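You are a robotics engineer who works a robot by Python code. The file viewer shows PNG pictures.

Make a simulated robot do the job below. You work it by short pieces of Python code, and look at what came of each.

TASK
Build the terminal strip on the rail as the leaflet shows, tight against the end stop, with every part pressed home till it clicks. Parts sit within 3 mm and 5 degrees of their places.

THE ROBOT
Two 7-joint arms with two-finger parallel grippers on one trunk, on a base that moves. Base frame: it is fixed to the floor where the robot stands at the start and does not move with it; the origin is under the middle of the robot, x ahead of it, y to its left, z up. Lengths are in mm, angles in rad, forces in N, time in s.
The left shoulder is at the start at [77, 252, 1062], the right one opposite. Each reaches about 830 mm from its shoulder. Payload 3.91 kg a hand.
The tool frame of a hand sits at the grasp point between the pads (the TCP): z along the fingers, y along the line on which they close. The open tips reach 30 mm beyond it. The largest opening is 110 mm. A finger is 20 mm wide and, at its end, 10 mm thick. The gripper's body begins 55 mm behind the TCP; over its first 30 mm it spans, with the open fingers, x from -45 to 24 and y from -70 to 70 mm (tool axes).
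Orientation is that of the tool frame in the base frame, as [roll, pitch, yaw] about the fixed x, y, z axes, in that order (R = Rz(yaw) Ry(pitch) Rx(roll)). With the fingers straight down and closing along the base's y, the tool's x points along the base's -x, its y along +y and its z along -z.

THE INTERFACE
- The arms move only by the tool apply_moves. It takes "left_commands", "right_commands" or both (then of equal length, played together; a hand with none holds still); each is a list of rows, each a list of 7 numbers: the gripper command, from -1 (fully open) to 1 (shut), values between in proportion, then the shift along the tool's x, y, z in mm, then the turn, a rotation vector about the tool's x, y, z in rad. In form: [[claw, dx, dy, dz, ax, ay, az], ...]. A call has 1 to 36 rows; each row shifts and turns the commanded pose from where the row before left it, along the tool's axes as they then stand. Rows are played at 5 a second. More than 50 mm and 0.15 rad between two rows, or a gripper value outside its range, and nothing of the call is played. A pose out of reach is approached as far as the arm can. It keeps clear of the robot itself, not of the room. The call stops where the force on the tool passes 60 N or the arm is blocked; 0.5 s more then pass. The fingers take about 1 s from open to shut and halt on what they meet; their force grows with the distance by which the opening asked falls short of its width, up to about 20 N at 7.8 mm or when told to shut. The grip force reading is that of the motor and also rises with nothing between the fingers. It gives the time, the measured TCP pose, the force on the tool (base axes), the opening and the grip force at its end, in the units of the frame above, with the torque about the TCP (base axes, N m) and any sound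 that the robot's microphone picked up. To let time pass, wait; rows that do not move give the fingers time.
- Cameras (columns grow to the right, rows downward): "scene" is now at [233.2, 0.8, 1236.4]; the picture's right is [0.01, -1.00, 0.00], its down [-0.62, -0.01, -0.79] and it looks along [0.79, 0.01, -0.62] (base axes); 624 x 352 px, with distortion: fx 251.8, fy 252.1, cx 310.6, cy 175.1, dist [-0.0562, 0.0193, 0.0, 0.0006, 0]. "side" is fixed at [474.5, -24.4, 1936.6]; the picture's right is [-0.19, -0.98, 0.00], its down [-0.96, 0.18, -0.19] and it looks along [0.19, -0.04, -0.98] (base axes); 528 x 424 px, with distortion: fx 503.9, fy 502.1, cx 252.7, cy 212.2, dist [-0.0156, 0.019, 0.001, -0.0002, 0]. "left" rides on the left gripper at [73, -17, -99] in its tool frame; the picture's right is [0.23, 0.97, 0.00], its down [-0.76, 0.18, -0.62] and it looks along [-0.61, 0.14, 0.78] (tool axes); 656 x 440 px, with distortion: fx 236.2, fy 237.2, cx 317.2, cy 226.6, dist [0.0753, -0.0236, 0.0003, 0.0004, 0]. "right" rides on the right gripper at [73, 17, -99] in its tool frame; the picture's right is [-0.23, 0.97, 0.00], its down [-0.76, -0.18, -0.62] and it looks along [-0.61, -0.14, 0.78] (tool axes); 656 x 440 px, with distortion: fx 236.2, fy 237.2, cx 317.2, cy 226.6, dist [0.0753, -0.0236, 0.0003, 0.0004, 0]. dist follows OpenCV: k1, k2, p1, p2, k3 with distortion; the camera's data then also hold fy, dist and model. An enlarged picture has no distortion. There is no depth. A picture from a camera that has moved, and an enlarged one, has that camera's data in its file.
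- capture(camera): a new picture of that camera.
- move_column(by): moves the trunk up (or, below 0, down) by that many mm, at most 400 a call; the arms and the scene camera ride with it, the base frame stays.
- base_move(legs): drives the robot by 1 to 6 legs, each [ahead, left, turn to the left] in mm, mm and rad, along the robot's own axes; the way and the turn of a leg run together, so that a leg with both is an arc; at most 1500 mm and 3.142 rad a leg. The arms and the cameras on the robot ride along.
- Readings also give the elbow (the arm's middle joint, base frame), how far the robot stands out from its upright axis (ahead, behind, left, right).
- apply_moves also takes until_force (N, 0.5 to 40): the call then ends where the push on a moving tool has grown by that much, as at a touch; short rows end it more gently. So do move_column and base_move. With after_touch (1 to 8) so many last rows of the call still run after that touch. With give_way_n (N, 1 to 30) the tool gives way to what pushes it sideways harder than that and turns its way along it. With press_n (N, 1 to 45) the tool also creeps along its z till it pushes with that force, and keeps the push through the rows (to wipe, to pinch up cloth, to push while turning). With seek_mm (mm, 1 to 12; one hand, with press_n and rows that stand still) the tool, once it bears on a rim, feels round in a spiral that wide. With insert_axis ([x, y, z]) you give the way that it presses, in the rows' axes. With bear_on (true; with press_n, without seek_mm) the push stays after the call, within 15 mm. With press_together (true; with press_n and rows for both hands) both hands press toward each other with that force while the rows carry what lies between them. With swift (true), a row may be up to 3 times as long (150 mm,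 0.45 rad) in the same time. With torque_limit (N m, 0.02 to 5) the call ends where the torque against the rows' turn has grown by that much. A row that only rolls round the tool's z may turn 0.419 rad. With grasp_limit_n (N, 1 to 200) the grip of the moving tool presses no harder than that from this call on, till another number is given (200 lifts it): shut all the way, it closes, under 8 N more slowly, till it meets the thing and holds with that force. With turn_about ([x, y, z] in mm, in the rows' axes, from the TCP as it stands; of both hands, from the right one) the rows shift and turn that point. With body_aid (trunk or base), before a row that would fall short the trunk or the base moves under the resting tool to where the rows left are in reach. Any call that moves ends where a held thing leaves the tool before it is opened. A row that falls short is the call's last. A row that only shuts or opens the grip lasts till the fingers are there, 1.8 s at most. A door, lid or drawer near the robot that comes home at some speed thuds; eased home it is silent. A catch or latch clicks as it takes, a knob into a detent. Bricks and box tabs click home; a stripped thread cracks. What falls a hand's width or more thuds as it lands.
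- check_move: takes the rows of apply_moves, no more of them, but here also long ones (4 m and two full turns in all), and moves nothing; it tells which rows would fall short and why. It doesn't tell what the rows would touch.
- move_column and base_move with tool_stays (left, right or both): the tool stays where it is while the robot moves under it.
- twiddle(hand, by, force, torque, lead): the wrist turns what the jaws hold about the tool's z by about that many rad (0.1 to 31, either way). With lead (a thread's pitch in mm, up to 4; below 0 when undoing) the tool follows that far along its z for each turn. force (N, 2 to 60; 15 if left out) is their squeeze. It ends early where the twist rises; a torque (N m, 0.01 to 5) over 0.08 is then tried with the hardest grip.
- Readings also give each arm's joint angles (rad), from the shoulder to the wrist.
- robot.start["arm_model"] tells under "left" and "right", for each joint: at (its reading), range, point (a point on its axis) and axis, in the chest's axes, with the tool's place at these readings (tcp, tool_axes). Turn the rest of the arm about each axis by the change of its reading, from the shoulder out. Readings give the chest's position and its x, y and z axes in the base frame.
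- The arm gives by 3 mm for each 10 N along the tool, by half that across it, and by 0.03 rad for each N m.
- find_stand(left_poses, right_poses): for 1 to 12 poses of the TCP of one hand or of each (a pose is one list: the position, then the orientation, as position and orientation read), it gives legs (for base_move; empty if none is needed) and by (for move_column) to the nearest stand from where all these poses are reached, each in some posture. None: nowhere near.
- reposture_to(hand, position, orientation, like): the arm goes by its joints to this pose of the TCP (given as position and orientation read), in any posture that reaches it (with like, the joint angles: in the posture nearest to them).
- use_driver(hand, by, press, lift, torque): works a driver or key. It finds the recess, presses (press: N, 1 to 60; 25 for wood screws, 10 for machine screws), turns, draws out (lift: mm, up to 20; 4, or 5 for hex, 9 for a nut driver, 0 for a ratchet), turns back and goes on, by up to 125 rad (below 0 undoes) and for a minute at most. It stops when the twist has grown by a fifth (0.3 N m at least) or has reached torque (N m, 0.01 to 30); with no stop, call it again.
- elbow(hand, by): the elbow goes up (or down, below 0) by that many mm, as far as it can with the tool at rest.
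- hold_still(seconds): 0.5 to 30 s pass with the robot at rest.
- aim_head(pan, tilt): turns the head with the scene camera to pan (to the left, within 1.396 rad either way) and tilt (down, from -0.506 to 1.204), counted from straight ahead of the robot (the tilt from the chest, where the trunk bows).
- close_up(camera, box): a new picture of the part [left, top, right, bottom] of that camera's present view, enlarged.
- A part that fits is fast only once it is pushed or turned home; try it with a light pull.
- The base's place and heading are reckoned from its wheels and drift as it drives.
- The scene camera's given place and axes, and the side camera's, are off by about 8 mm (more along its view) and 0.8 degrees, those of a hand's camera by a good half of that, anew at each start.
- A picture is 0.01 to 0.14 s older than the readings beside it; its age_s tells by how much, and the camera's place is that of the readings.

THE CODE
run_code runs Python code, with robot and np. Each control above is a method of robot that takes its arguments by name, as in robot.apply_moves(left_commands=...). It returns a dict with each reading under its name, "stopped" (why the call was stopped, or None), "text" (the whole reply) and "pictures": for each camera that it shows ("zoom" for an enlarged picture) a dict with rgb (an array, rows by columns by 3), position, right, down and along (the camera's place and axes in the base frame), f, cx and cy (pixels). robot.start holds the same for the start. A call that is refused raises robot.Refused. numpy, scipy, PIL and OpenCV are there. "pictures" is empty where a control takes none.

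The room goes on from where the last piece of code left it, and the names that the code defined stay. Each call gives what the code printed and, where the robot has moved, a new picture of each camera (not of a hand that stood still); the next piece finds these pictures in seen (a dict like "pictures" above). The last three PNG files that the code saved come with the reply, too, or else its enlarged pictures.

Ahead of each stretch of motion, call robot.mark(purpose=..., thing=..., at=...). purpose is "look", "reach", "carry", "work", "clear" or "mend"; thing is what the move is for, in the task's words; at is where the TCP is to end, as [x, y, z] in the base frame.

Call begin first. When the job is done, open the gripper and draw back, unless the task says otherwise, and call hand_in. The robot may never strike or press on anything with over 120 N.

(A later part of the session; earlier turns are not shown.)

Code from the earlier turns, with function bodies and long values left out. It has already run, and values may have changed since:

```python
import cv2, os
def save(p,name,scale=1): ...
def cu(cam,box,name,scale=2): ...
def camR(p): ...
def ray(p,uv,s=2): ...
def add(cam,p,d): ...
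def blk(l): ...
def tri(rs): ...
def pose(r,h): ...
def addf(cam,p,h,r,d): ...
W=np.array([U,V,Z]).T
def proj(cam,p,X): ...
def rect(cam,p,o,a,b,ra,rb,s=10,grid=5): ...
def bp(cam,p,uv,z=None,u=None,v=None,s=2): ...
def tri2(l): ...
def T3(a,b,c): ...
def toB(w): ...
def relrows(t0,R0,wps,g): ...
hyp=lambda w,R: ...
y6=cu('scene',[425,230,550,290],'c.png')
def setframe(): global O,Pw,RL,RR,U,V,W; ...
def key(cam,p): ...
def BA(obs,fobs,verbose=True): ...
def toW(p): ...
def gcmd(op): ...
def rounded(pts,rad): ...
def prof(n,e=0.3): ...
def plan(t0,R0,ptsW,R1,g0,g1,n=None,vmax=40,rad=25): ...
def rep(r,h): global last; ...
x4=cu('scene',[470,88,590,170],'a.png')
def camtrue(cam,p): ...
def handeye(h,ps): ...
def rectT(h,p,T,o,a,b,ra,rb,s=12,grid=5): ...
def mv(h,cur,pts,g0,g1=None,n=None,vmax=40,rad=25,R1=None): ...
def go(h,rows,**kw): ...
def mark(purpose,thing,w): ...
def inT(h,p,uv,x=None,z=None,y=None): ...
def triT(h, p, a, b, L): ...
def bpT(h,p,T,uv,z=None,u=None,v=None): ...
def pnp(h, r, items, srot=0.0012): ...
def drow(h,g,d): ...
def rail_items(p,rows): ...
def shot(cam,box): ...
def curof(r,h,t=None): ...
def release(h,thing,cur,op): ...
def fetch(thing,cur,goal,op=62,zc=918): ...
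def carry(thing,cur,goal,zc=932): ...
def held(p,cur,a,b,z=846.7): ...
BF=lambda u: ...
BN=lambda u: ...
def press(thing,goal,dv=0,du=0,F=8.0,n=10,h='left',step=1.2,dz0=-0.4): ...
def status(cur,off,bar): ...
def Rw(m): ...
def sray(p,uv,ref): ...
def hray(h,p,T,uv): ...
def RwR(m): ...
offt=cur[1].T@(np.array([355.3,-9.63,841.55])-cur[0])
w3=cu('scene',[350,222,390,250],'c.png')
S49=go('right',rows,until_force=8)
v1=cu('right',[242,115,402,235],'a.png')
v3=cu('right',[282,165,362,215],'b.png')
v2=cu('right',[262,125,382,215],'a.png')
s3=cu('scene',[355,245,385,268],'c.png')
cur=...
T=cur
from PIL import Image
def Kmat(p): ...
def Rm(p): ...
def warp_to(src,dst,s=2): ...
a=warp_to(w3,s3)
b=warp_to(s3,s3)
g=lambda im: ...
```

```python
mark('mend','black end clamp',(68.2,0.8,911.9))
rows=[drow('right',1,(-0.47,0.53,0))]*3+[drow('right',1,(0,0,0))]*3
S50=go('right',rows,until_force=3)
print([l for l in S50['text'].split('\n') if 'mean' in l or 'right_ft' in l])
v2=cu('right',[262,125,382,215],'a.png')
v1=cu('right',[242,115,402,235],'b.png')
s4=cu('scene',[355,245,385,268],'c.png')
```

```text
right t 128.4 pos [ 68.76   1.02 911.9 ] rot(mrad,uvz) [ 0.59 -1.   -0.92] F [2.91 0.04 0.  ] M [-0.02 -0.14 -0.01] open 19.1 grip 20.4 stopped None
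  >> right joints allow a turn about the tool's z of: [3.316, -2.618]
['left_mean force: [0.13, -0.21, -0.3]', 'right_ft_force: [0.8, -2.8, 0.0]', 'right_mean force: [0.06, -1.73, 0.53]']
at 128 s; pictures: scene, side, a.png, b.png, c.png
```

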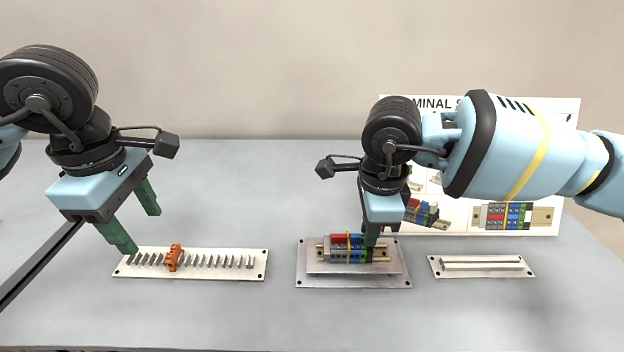

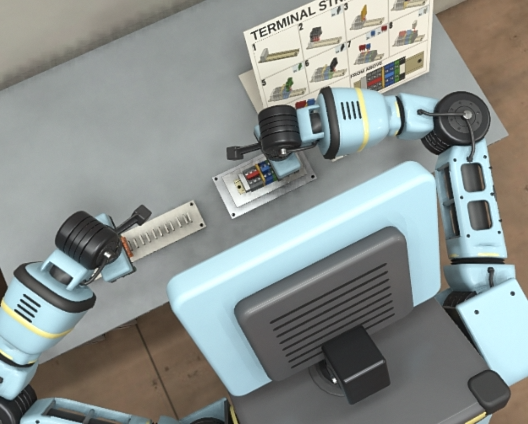

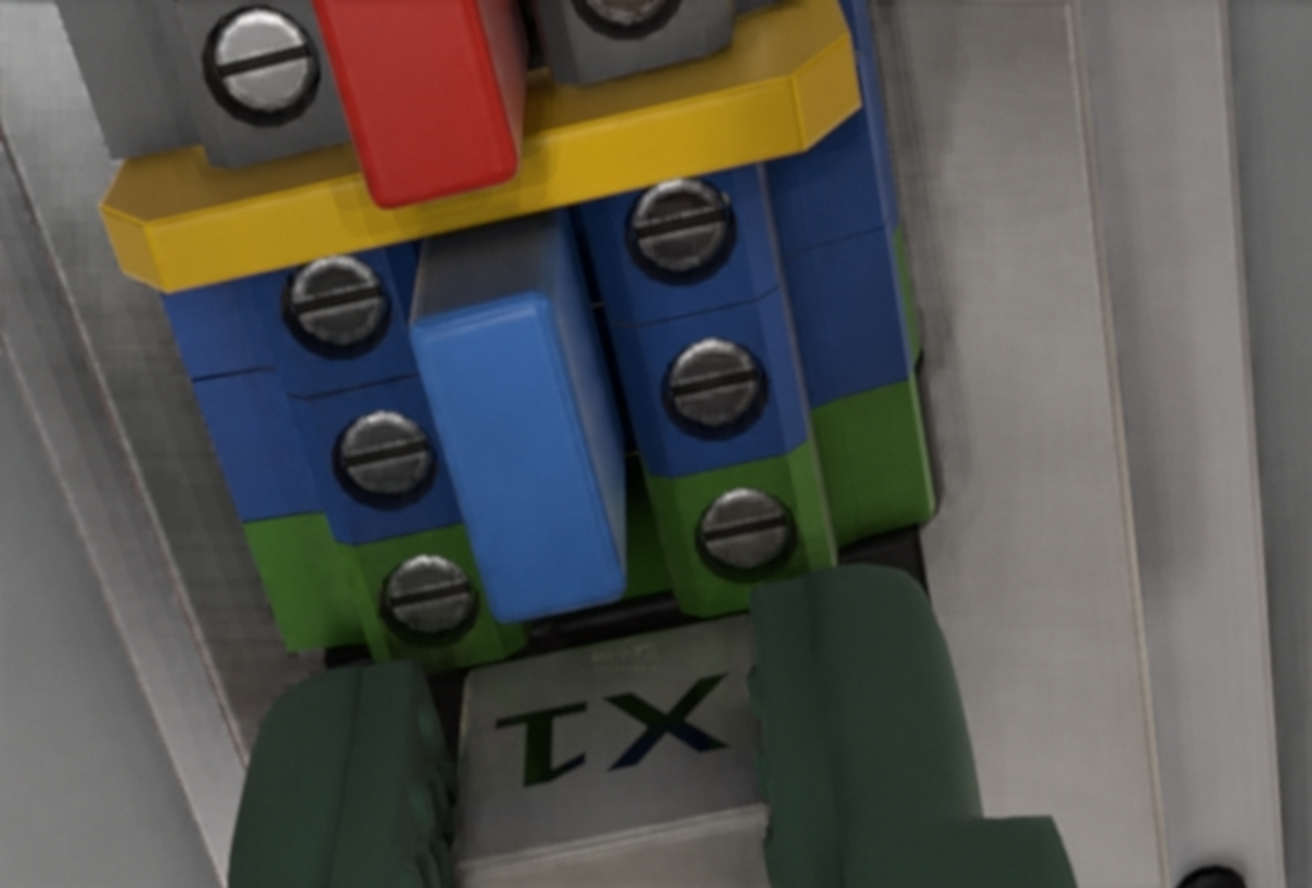

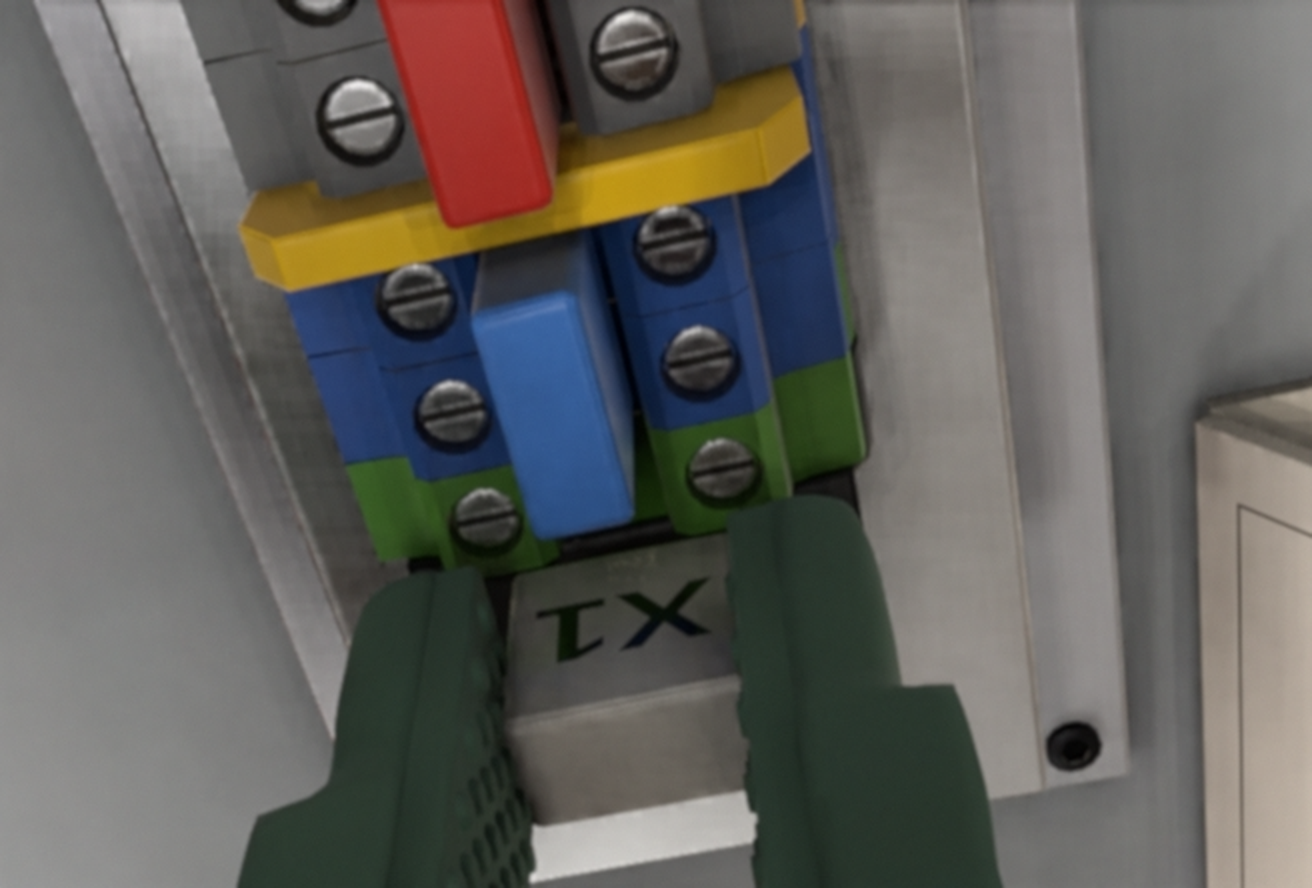

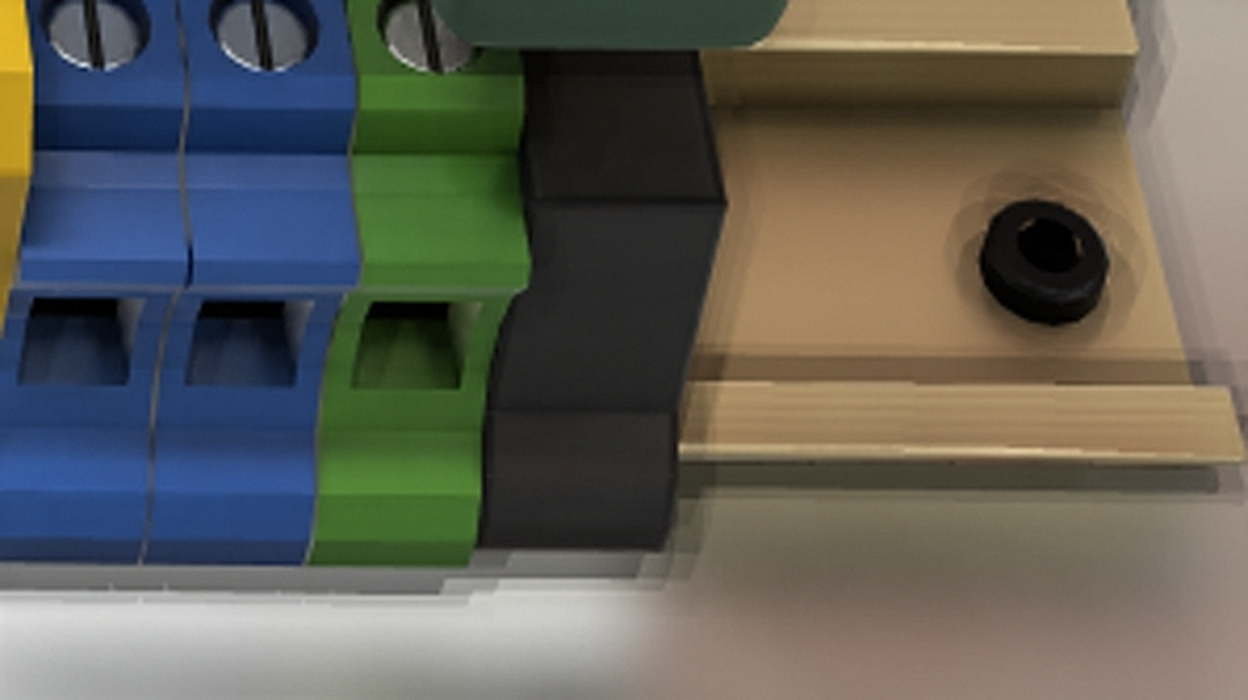

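```python
cur=pnp('right',S50,[(v2,BN(40.5),(335,301)),(v2,BF(40.5),(681,225)),(v2,BN(61),(428,595)),(v2,BF(61),(745,529)),(v2,BN(50.75),(384,454)),(v2,BF(50.75),(715,383)),(v2,BN(26.2),(262,60)),(v1,Pw['BFR'],(1073,745)),(v1,BN(26.2),(360,117)),(v1,BF(26.2),(634,49))])
print('tag centre top/pin',cur[0]+cur[1]@offt,cur[0]+cur[1]@(offt+np.array([0,0,34.9])))
print(S50['right_joint angles'])
for nm,p_,uv in [('before top',s3,(654,250)),('now top',s4,(626,203)),('before kink',s3,(605,440)),('now kink',s4,(582,411)),('before bot',s3,(590,571)),('now bot',s4,(572,549)),('green bot',s4,(390,564))]:
    print(nm,[bp('scene',p_,uv,v=v).round(2) for v in (-20,-24)])
s5=cu('scene',[345,228,395,272],'c.png')
v4=cu('right',[282,165,362,215],'a.png')
```

```text
TCP [ 68.53   0.25 912.9 ] vs reading [-0.23 -0.77  1.  ] rot [ 1.53 -2.04  0.32] res mm [ 0.11 -0.08 -0.19 -0.21  0.11  0.06 -0.05  0.04  0.08  0.   -0.16 -0.05 -0.    0.01  0.19  0.11  0.03  0.02 -0.14  0.12]
tag centre top/pin [ 71.08   0.26 895.5 ] [ 71.15   0.32 860.6 ]
[2.152, 0.468, -1.555, 1.723, -1.532, 1.6, -0.316]
before top [array([ 73.88, -20.  , 863.08]), array([ 72.27, -24.  , 869.06])]
now top [array([ 71.66, -20.  , 867.98]), array([ 70.09, -24.  , 873.88])]
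before kink [array([ 73.94, -20.  , 842.74]), array([ 72.33, -24.  , 849.02])]
now kink [array([ 72.25, -20.  , 845.96]), array([ 70.66, -24.  , 852.2 ])]
before bot [array([ 75.17, -20.  , 828.05]), array([ 73.54, -24.  , 834.56])]
now bot [array([ 73.86, -20.  , 830.62]), array([ 72.25, -24.  , 837.09])]
green bot [array([ 62.64, -20.  , 828.67]), array([ 61.2 , -24.  , 835.18])]
at 128 s; pictures: c.png, a.png
```

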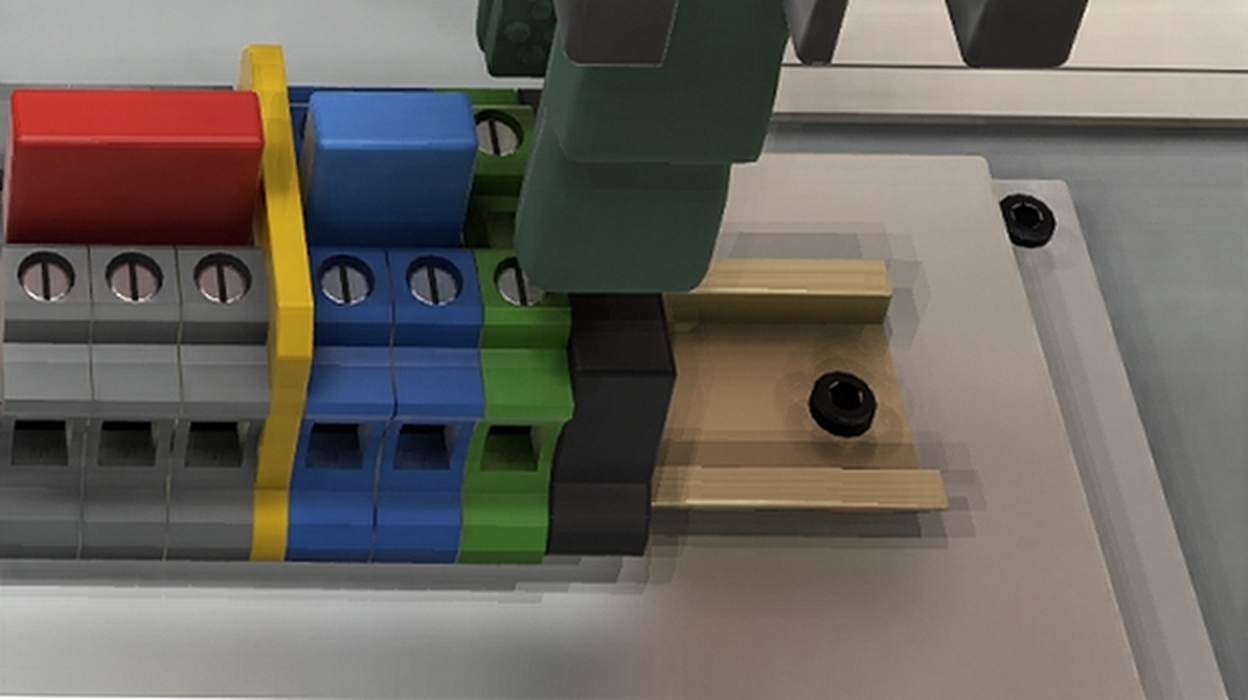

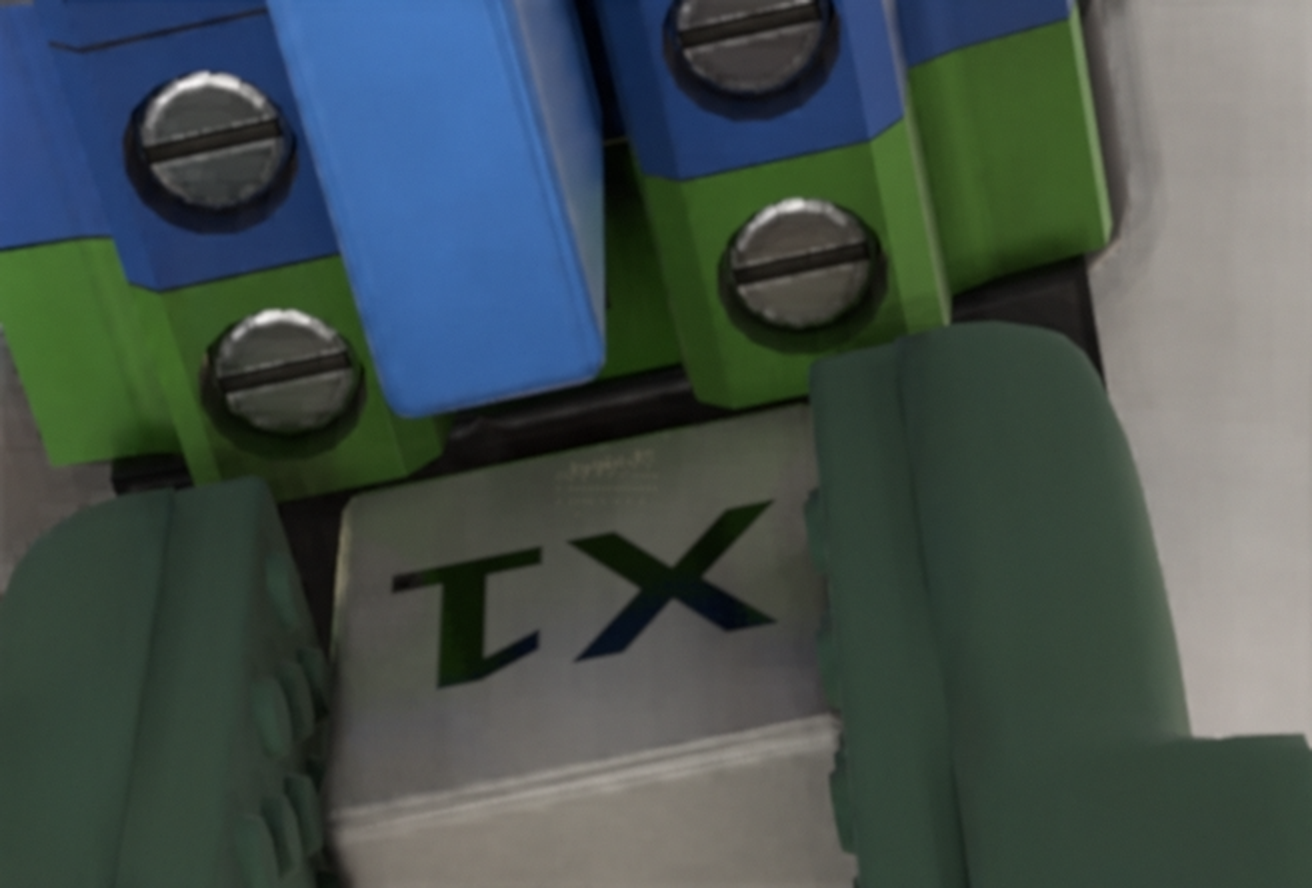

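```python
mark('mend','black end clamp',(68.7,0.8,909.4))
rows=[drow('right',1,(0.4,-0.1,-0.5))]+[drow('right',1,(0,0,-0.5))]*4+[drow('right',1,(0,0,0))]*4
S51=go('right',rows)
def mf(r):
    k=[k for k in r if k.startswith('right_mean')][0]; f=W.T@np.array(r[k]); print('mean F (uvz)',f.round(2)); return f
mf(S51)
v2=cu('right',[262,125,382,215],'a.png')
s4=cu('scene',[355,245,385,268],'c.png')
```

```text
right t 130.3 pos [ 68.52  -0.26 910.6 ] rot(mrad,uvz) [2.59 1.   1.08] F [1.23 0.7  4.  ] M [ 0.02 -0.04 -0.03] open 19.1 grip 19.5 stopped None
  >> right joints allow a turn about the tool's z of: [3.316, -2.618]
  >> heard: snap
mean F (uvz) [0.96 0.13 4.47]
at 130 s; pictures: scene, side, a.png, c.png
```

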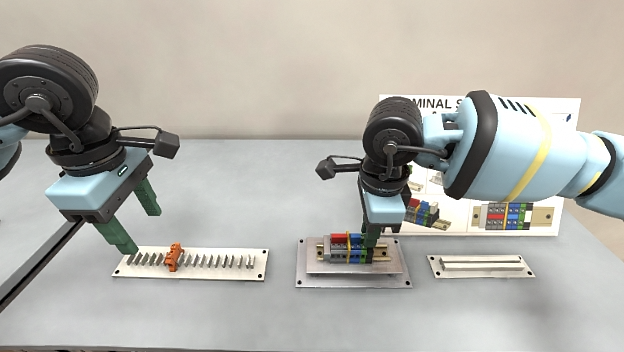

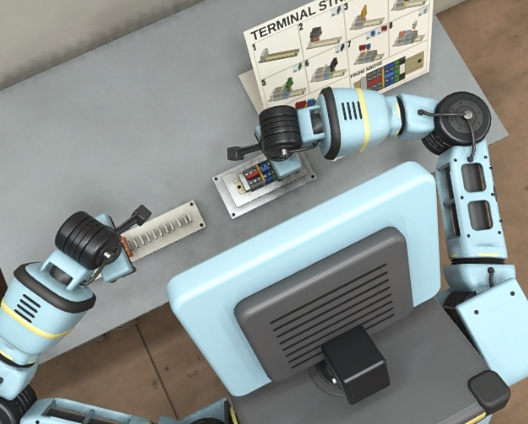

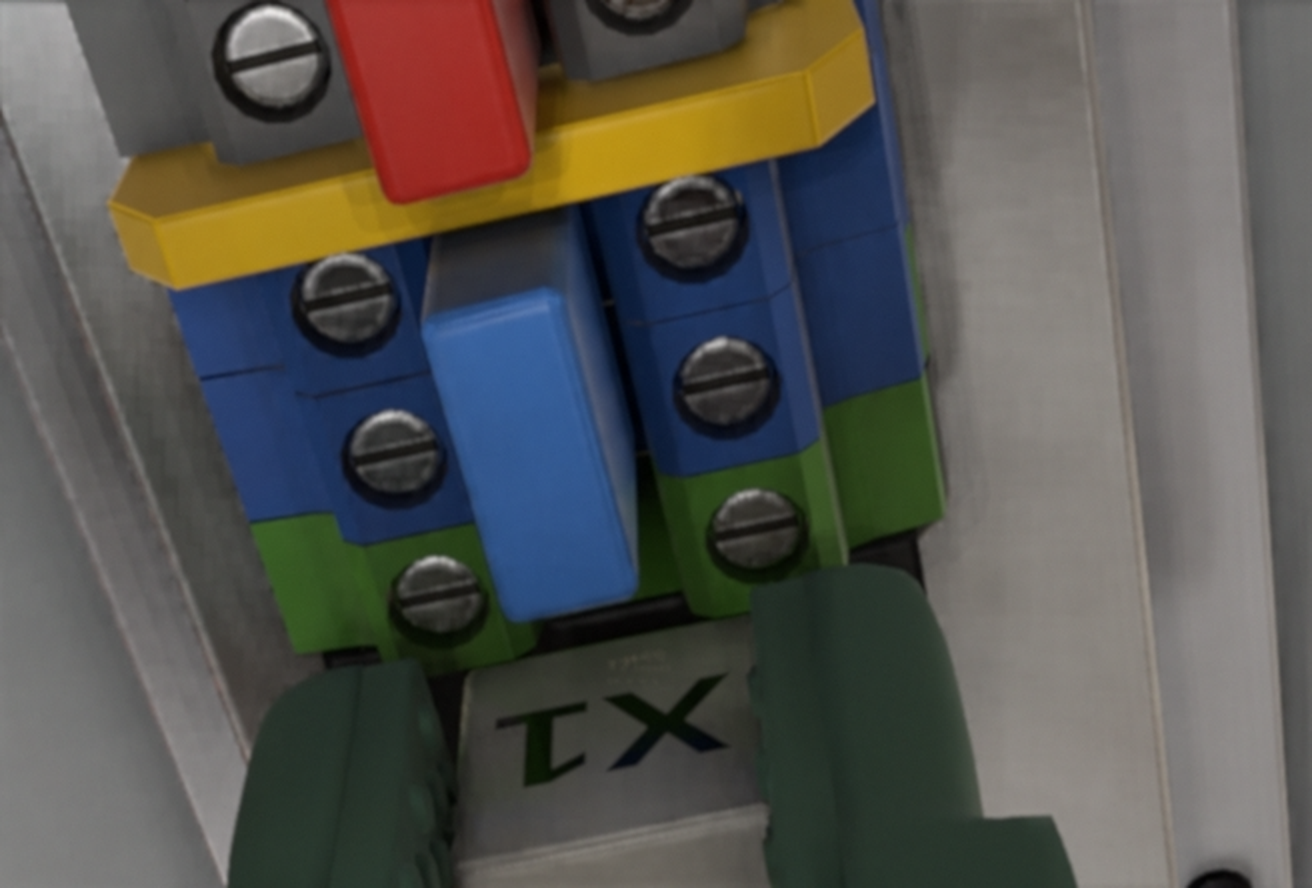

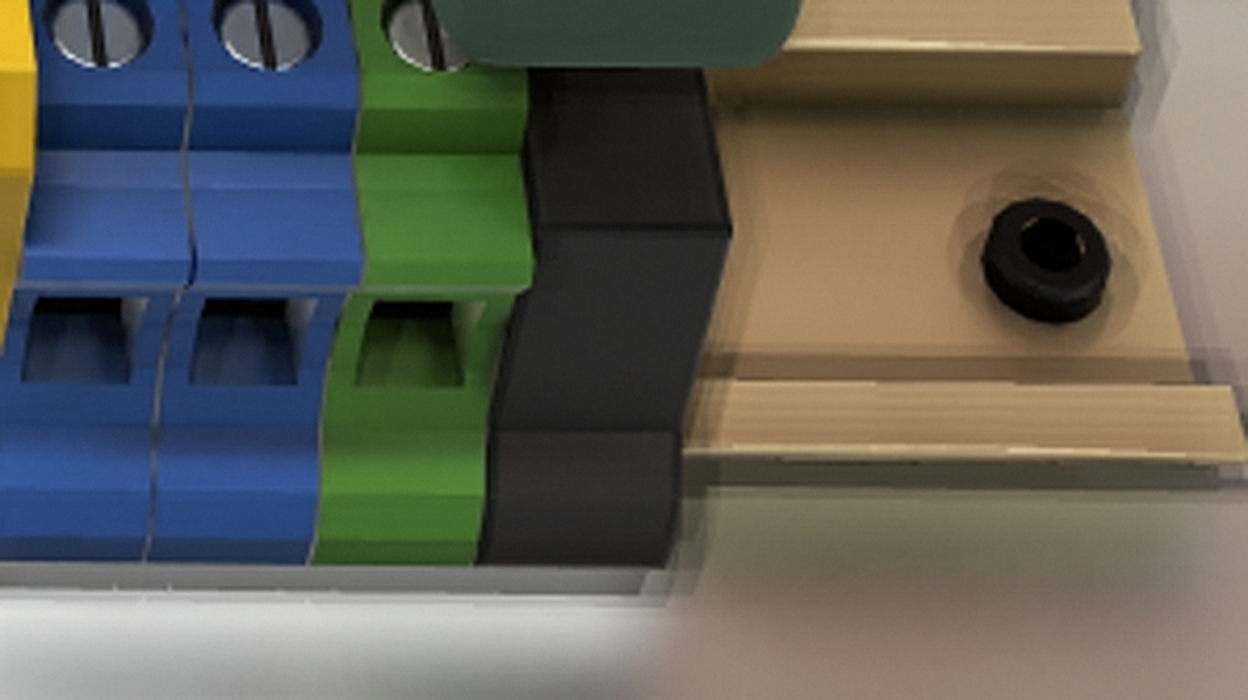

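```python
v1=cu('right',[242,115,402,235],'b.png')
v3=cu('right',[282,165,362,215],'a.png')
cur=pnp('right',S51,[(v2,BN(40.5),(345,299)),(v2,BF(40.5),(692,222)),(v2,BN(61),(438,596)),(v2,BF(61),(757,529)),(v2,BN(50.75),(394,453)),(v2,BF(50.75),(726,381)),(v2,BN(26.2),(271,56))])
T=cur
print('tag centre top/pin',cur[0]+cur[1]@offt,cur[0]+cur[1]@(offt+np.array([0,0,34.9])))
for u in (66.5,67,67.5):
    print(u,[bpT('right',v3,T,uv,u=u).round(2) for uv in [(352,494),(805,405),(335,832),(835,722)]])
s6=cu('scene',[455,195,560,240],'c.png')
```

```text
TCP [ 69.1   -0.6  911.53] vs reading [ 0.58 -0.34  0.93] rot [2.55 0.85 1.12] res mm [ 0.07 -0.07 -0.08 -0.18  0.05  0.1  -0.02  0.11  0.02  0.06 -0.06  0.03  0.02 -0.03]
tag centre top/pin [ 71.59  -0.56 894.12] [ 71.56  -0.47 859.22]
66.5 [array([ 66.5 ,  -9.75, 871.64]), array([ 66.5 ,   8.78, 871.97]), array([ 66.5 ,  -9.37, 895.36]), array([ 66.5 ,   8.67, 894.55])]
67 [array([ 67.  ,  -9.92, 870.74]), array([ 67.  ,   8.73, 871.07]), array([ 67.  ,  -9.54, 894.62]), array([ 67.  ,   8.62, 893.8 ])]
67.5 [array([ 67.5 , -10.1 , 869.83]), array([ 67.5 ,   8.68, 870.16]), array([ 67.5 ,  -9.71, 893.87]), array([ 67.5 ,   8.57, 893.04])]
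at 130 s; pictures: b.png, a.png, c.png
```

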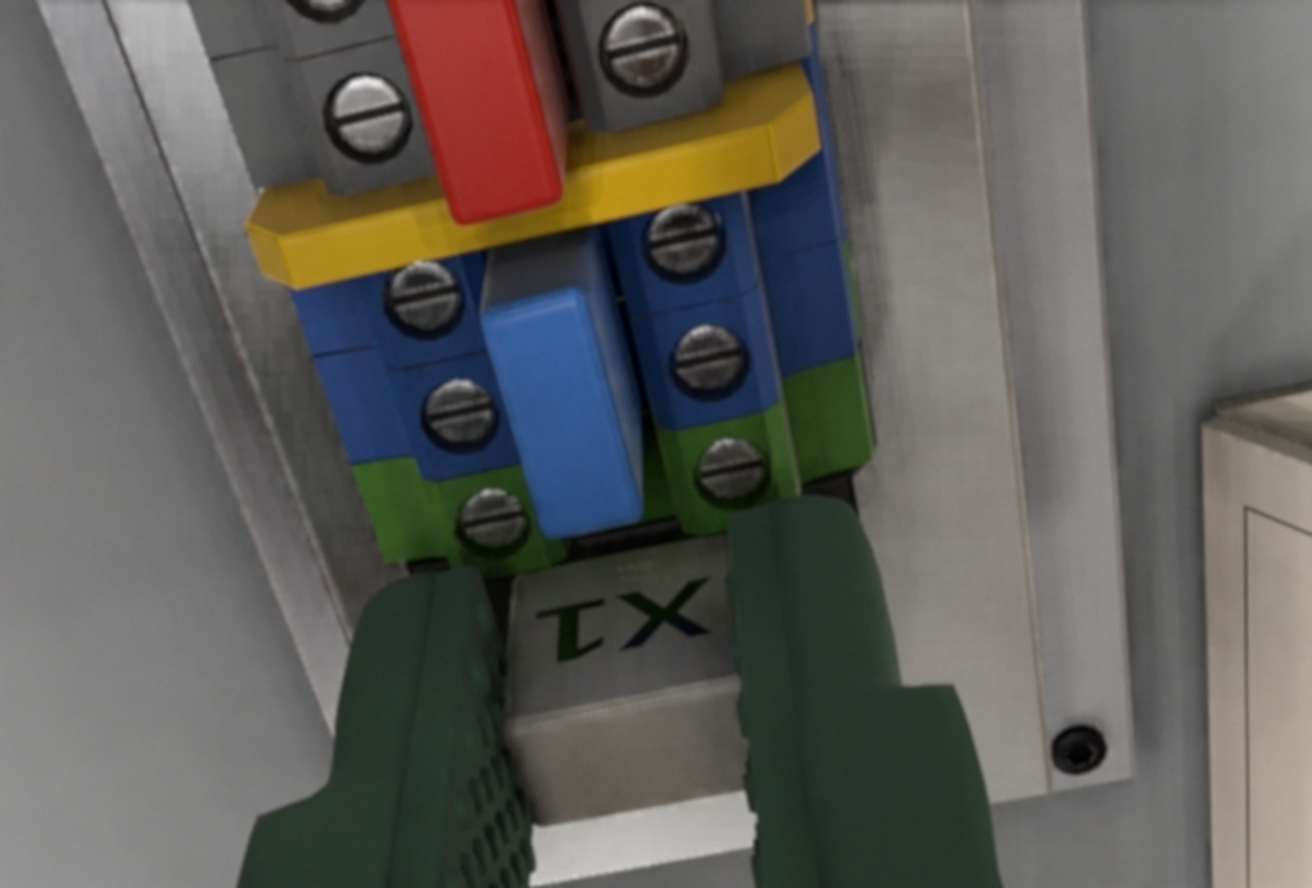

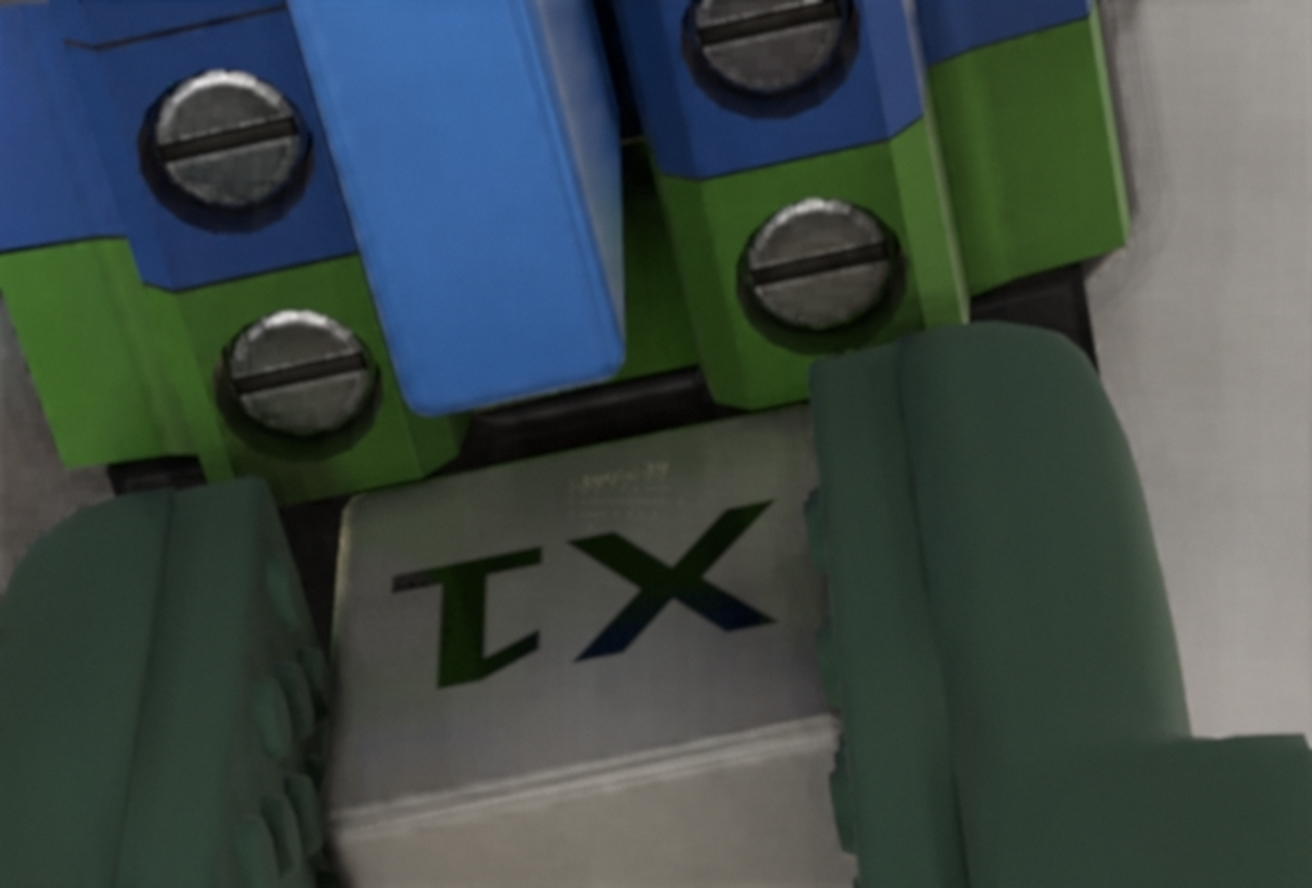

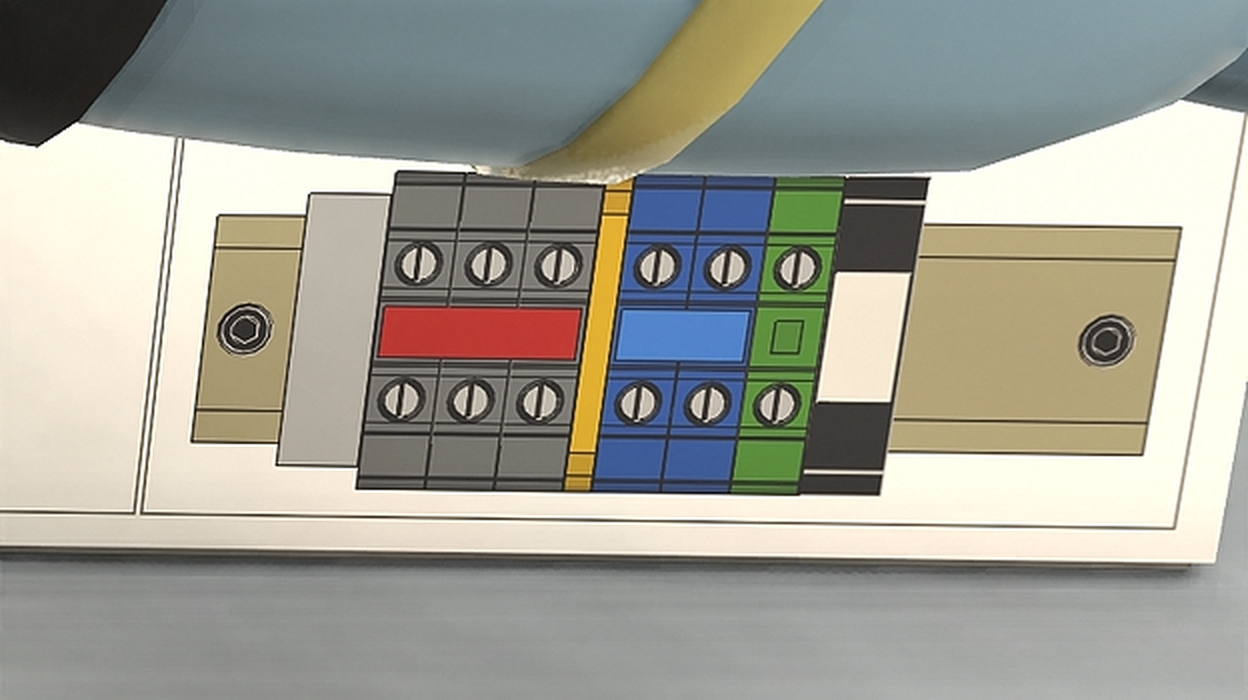

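```python
names=['z1','z2','zs1','zs2','zs3','zc1','zc2','zc3','zl1','zr1','zr2','zl2','zr3','zf1','zf2','zf3','zf4','zf5','zf6','zA','zB','zC','zD','zE','y1','y2','y3','y4','y5','y6','x1','x2','x3','x4','x5','x6']
tiles=[]
for n in names:
    im=cv2.resize(np.asarray(globals()[n]['rgb']),(260,160),interpolation=cv2.INTER_AREA).copy()
    cv2.putText(im,n,(4,18),cv2.FONT_HERSHEY_SIMPLEX,0.6,(255,0,255),2); tiles.append(im)
Image.fromarray(np.vstack([np.hstack(tiles[i:i+6]) for i in range(0,36,6)])).save('a.png')
```

```text
at 130 s; pictures: a.png
```

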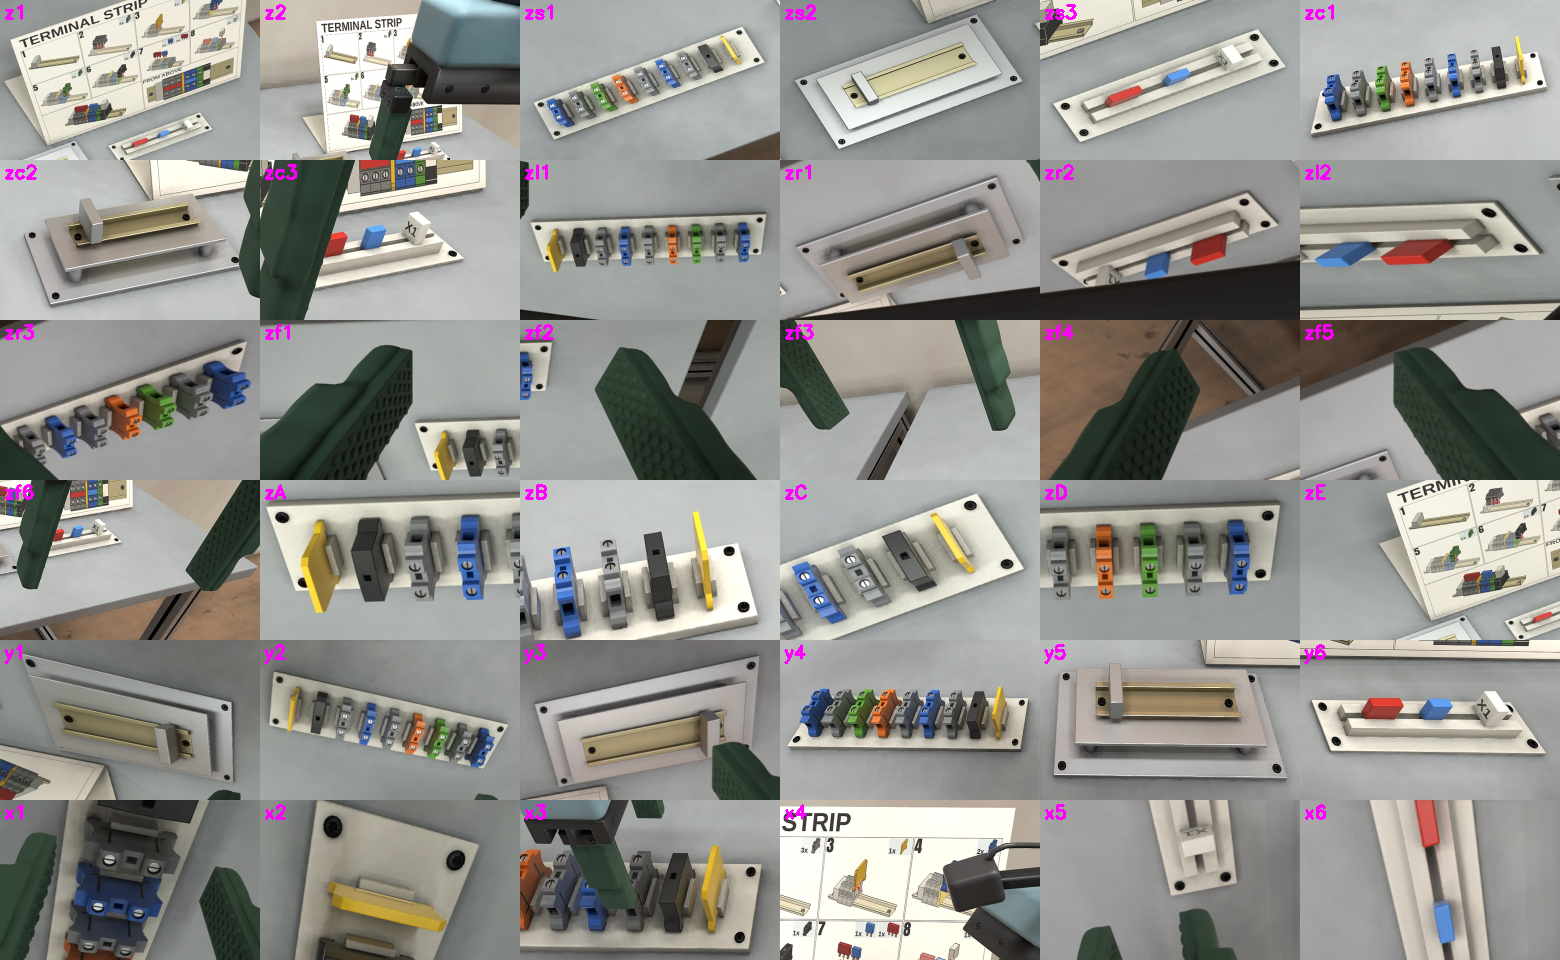

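```python
s6=cu('scene',[398,192,458,234],'c.png')
save(y6,'a.png',2)
save(x4,'b.png',2)
```

```text
at 130 s; pictures: c.png, a.png, b.png
```

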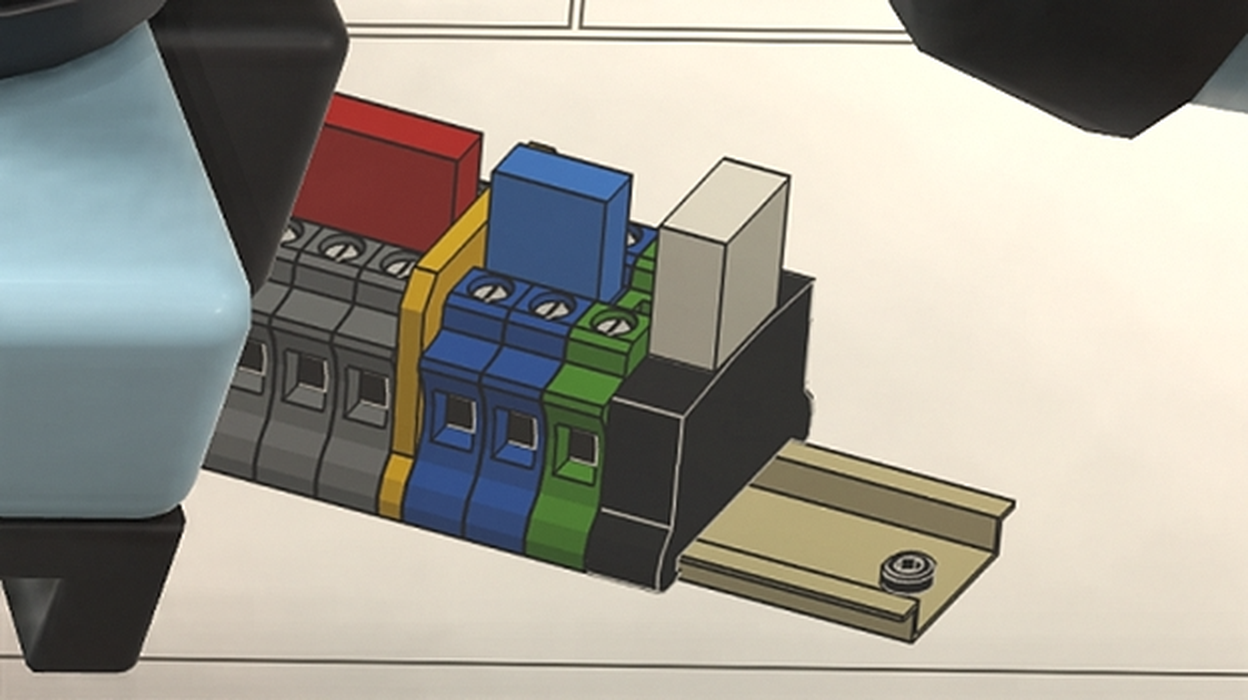

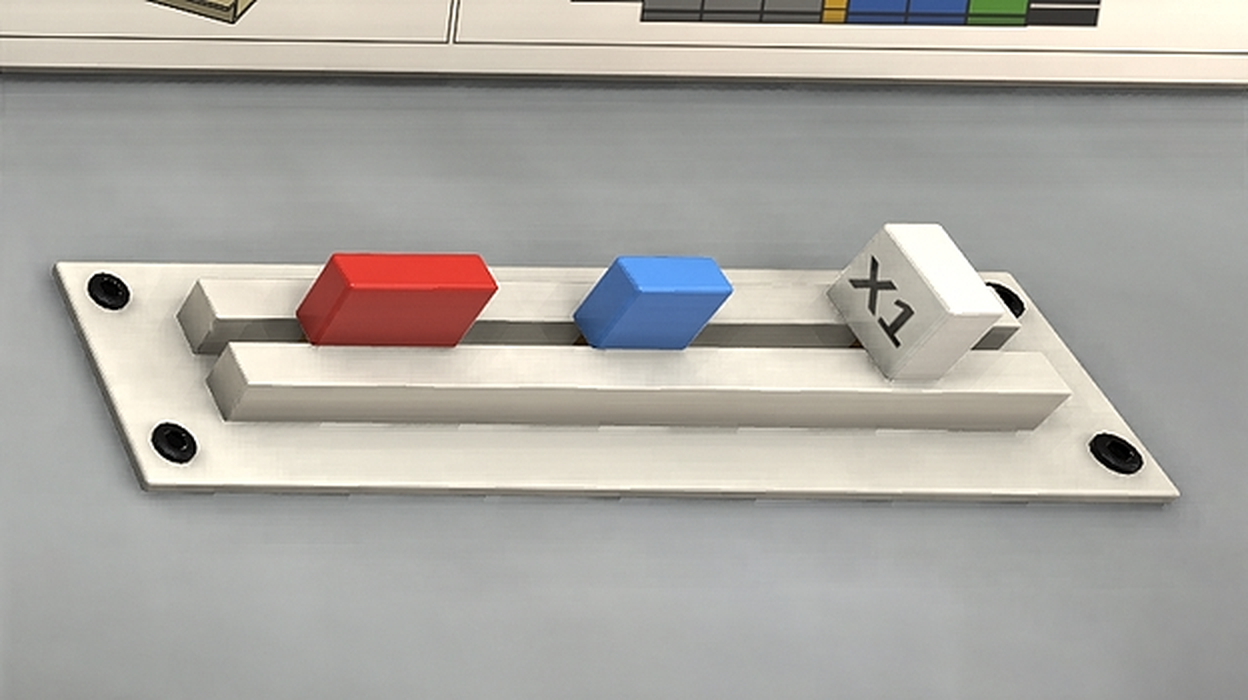

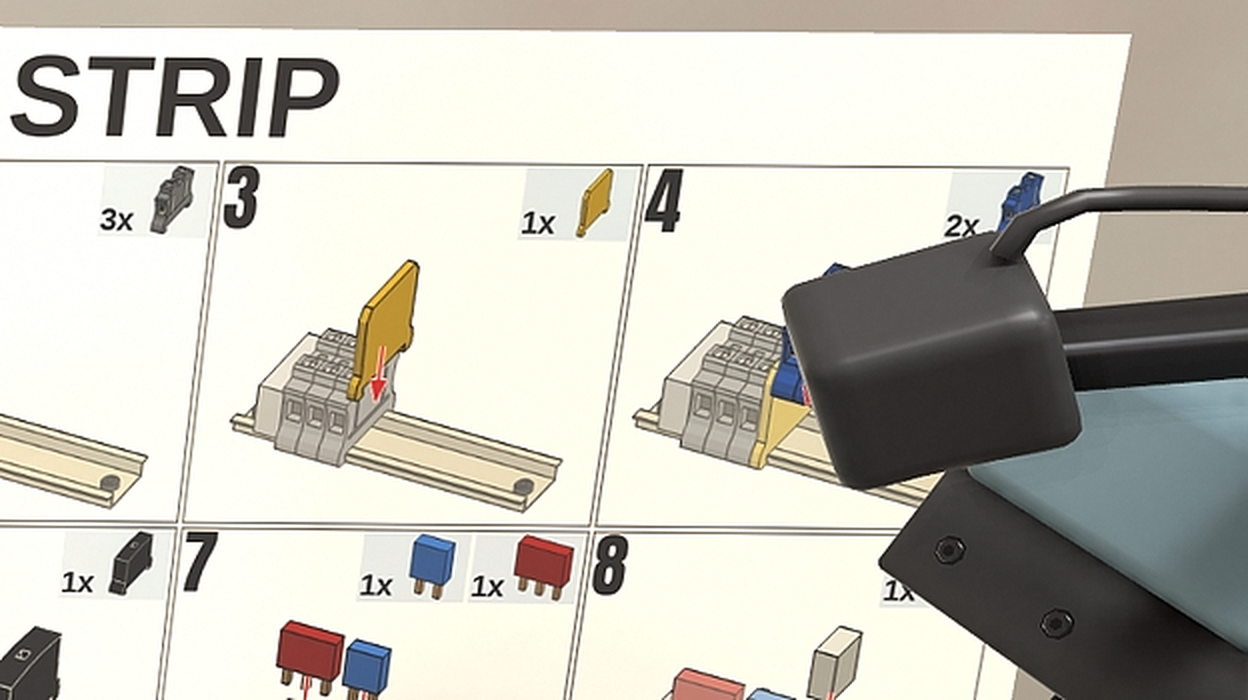

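```python
mark('work','X1 marker tag',(68.8,0.4,906.8))
def step(d):
    rows=[drow('right',1,np.array(d)/2)]*2+[drow('right',1,(0,0,0))]*3
    r=go('right',rows); f=mf(r); return r,f
S52,f=step((0.15,0.1,-0.8))
v2=cu('right',[262,125,382,215],'a.png')
v3=cu('right',[282,165,362,215],'b.png')
```

```text
right t 131.4 pos [ 68.52  -0.26 910.6 ] rot(mrad,uvz) [2.59 1.   1.08] F [ 0.7  -0.09  4.1 ] M [ 0.01 -0.07 -0.02] open 19.1 grip 20.0 stopped None
  >> right joints allow a turn about the tool's z of: [3.316, -2.618]
mean F (uvz) [0.64 0.33 4.36]
at 131 s; pictures: scene, side, a.png, b.png
```

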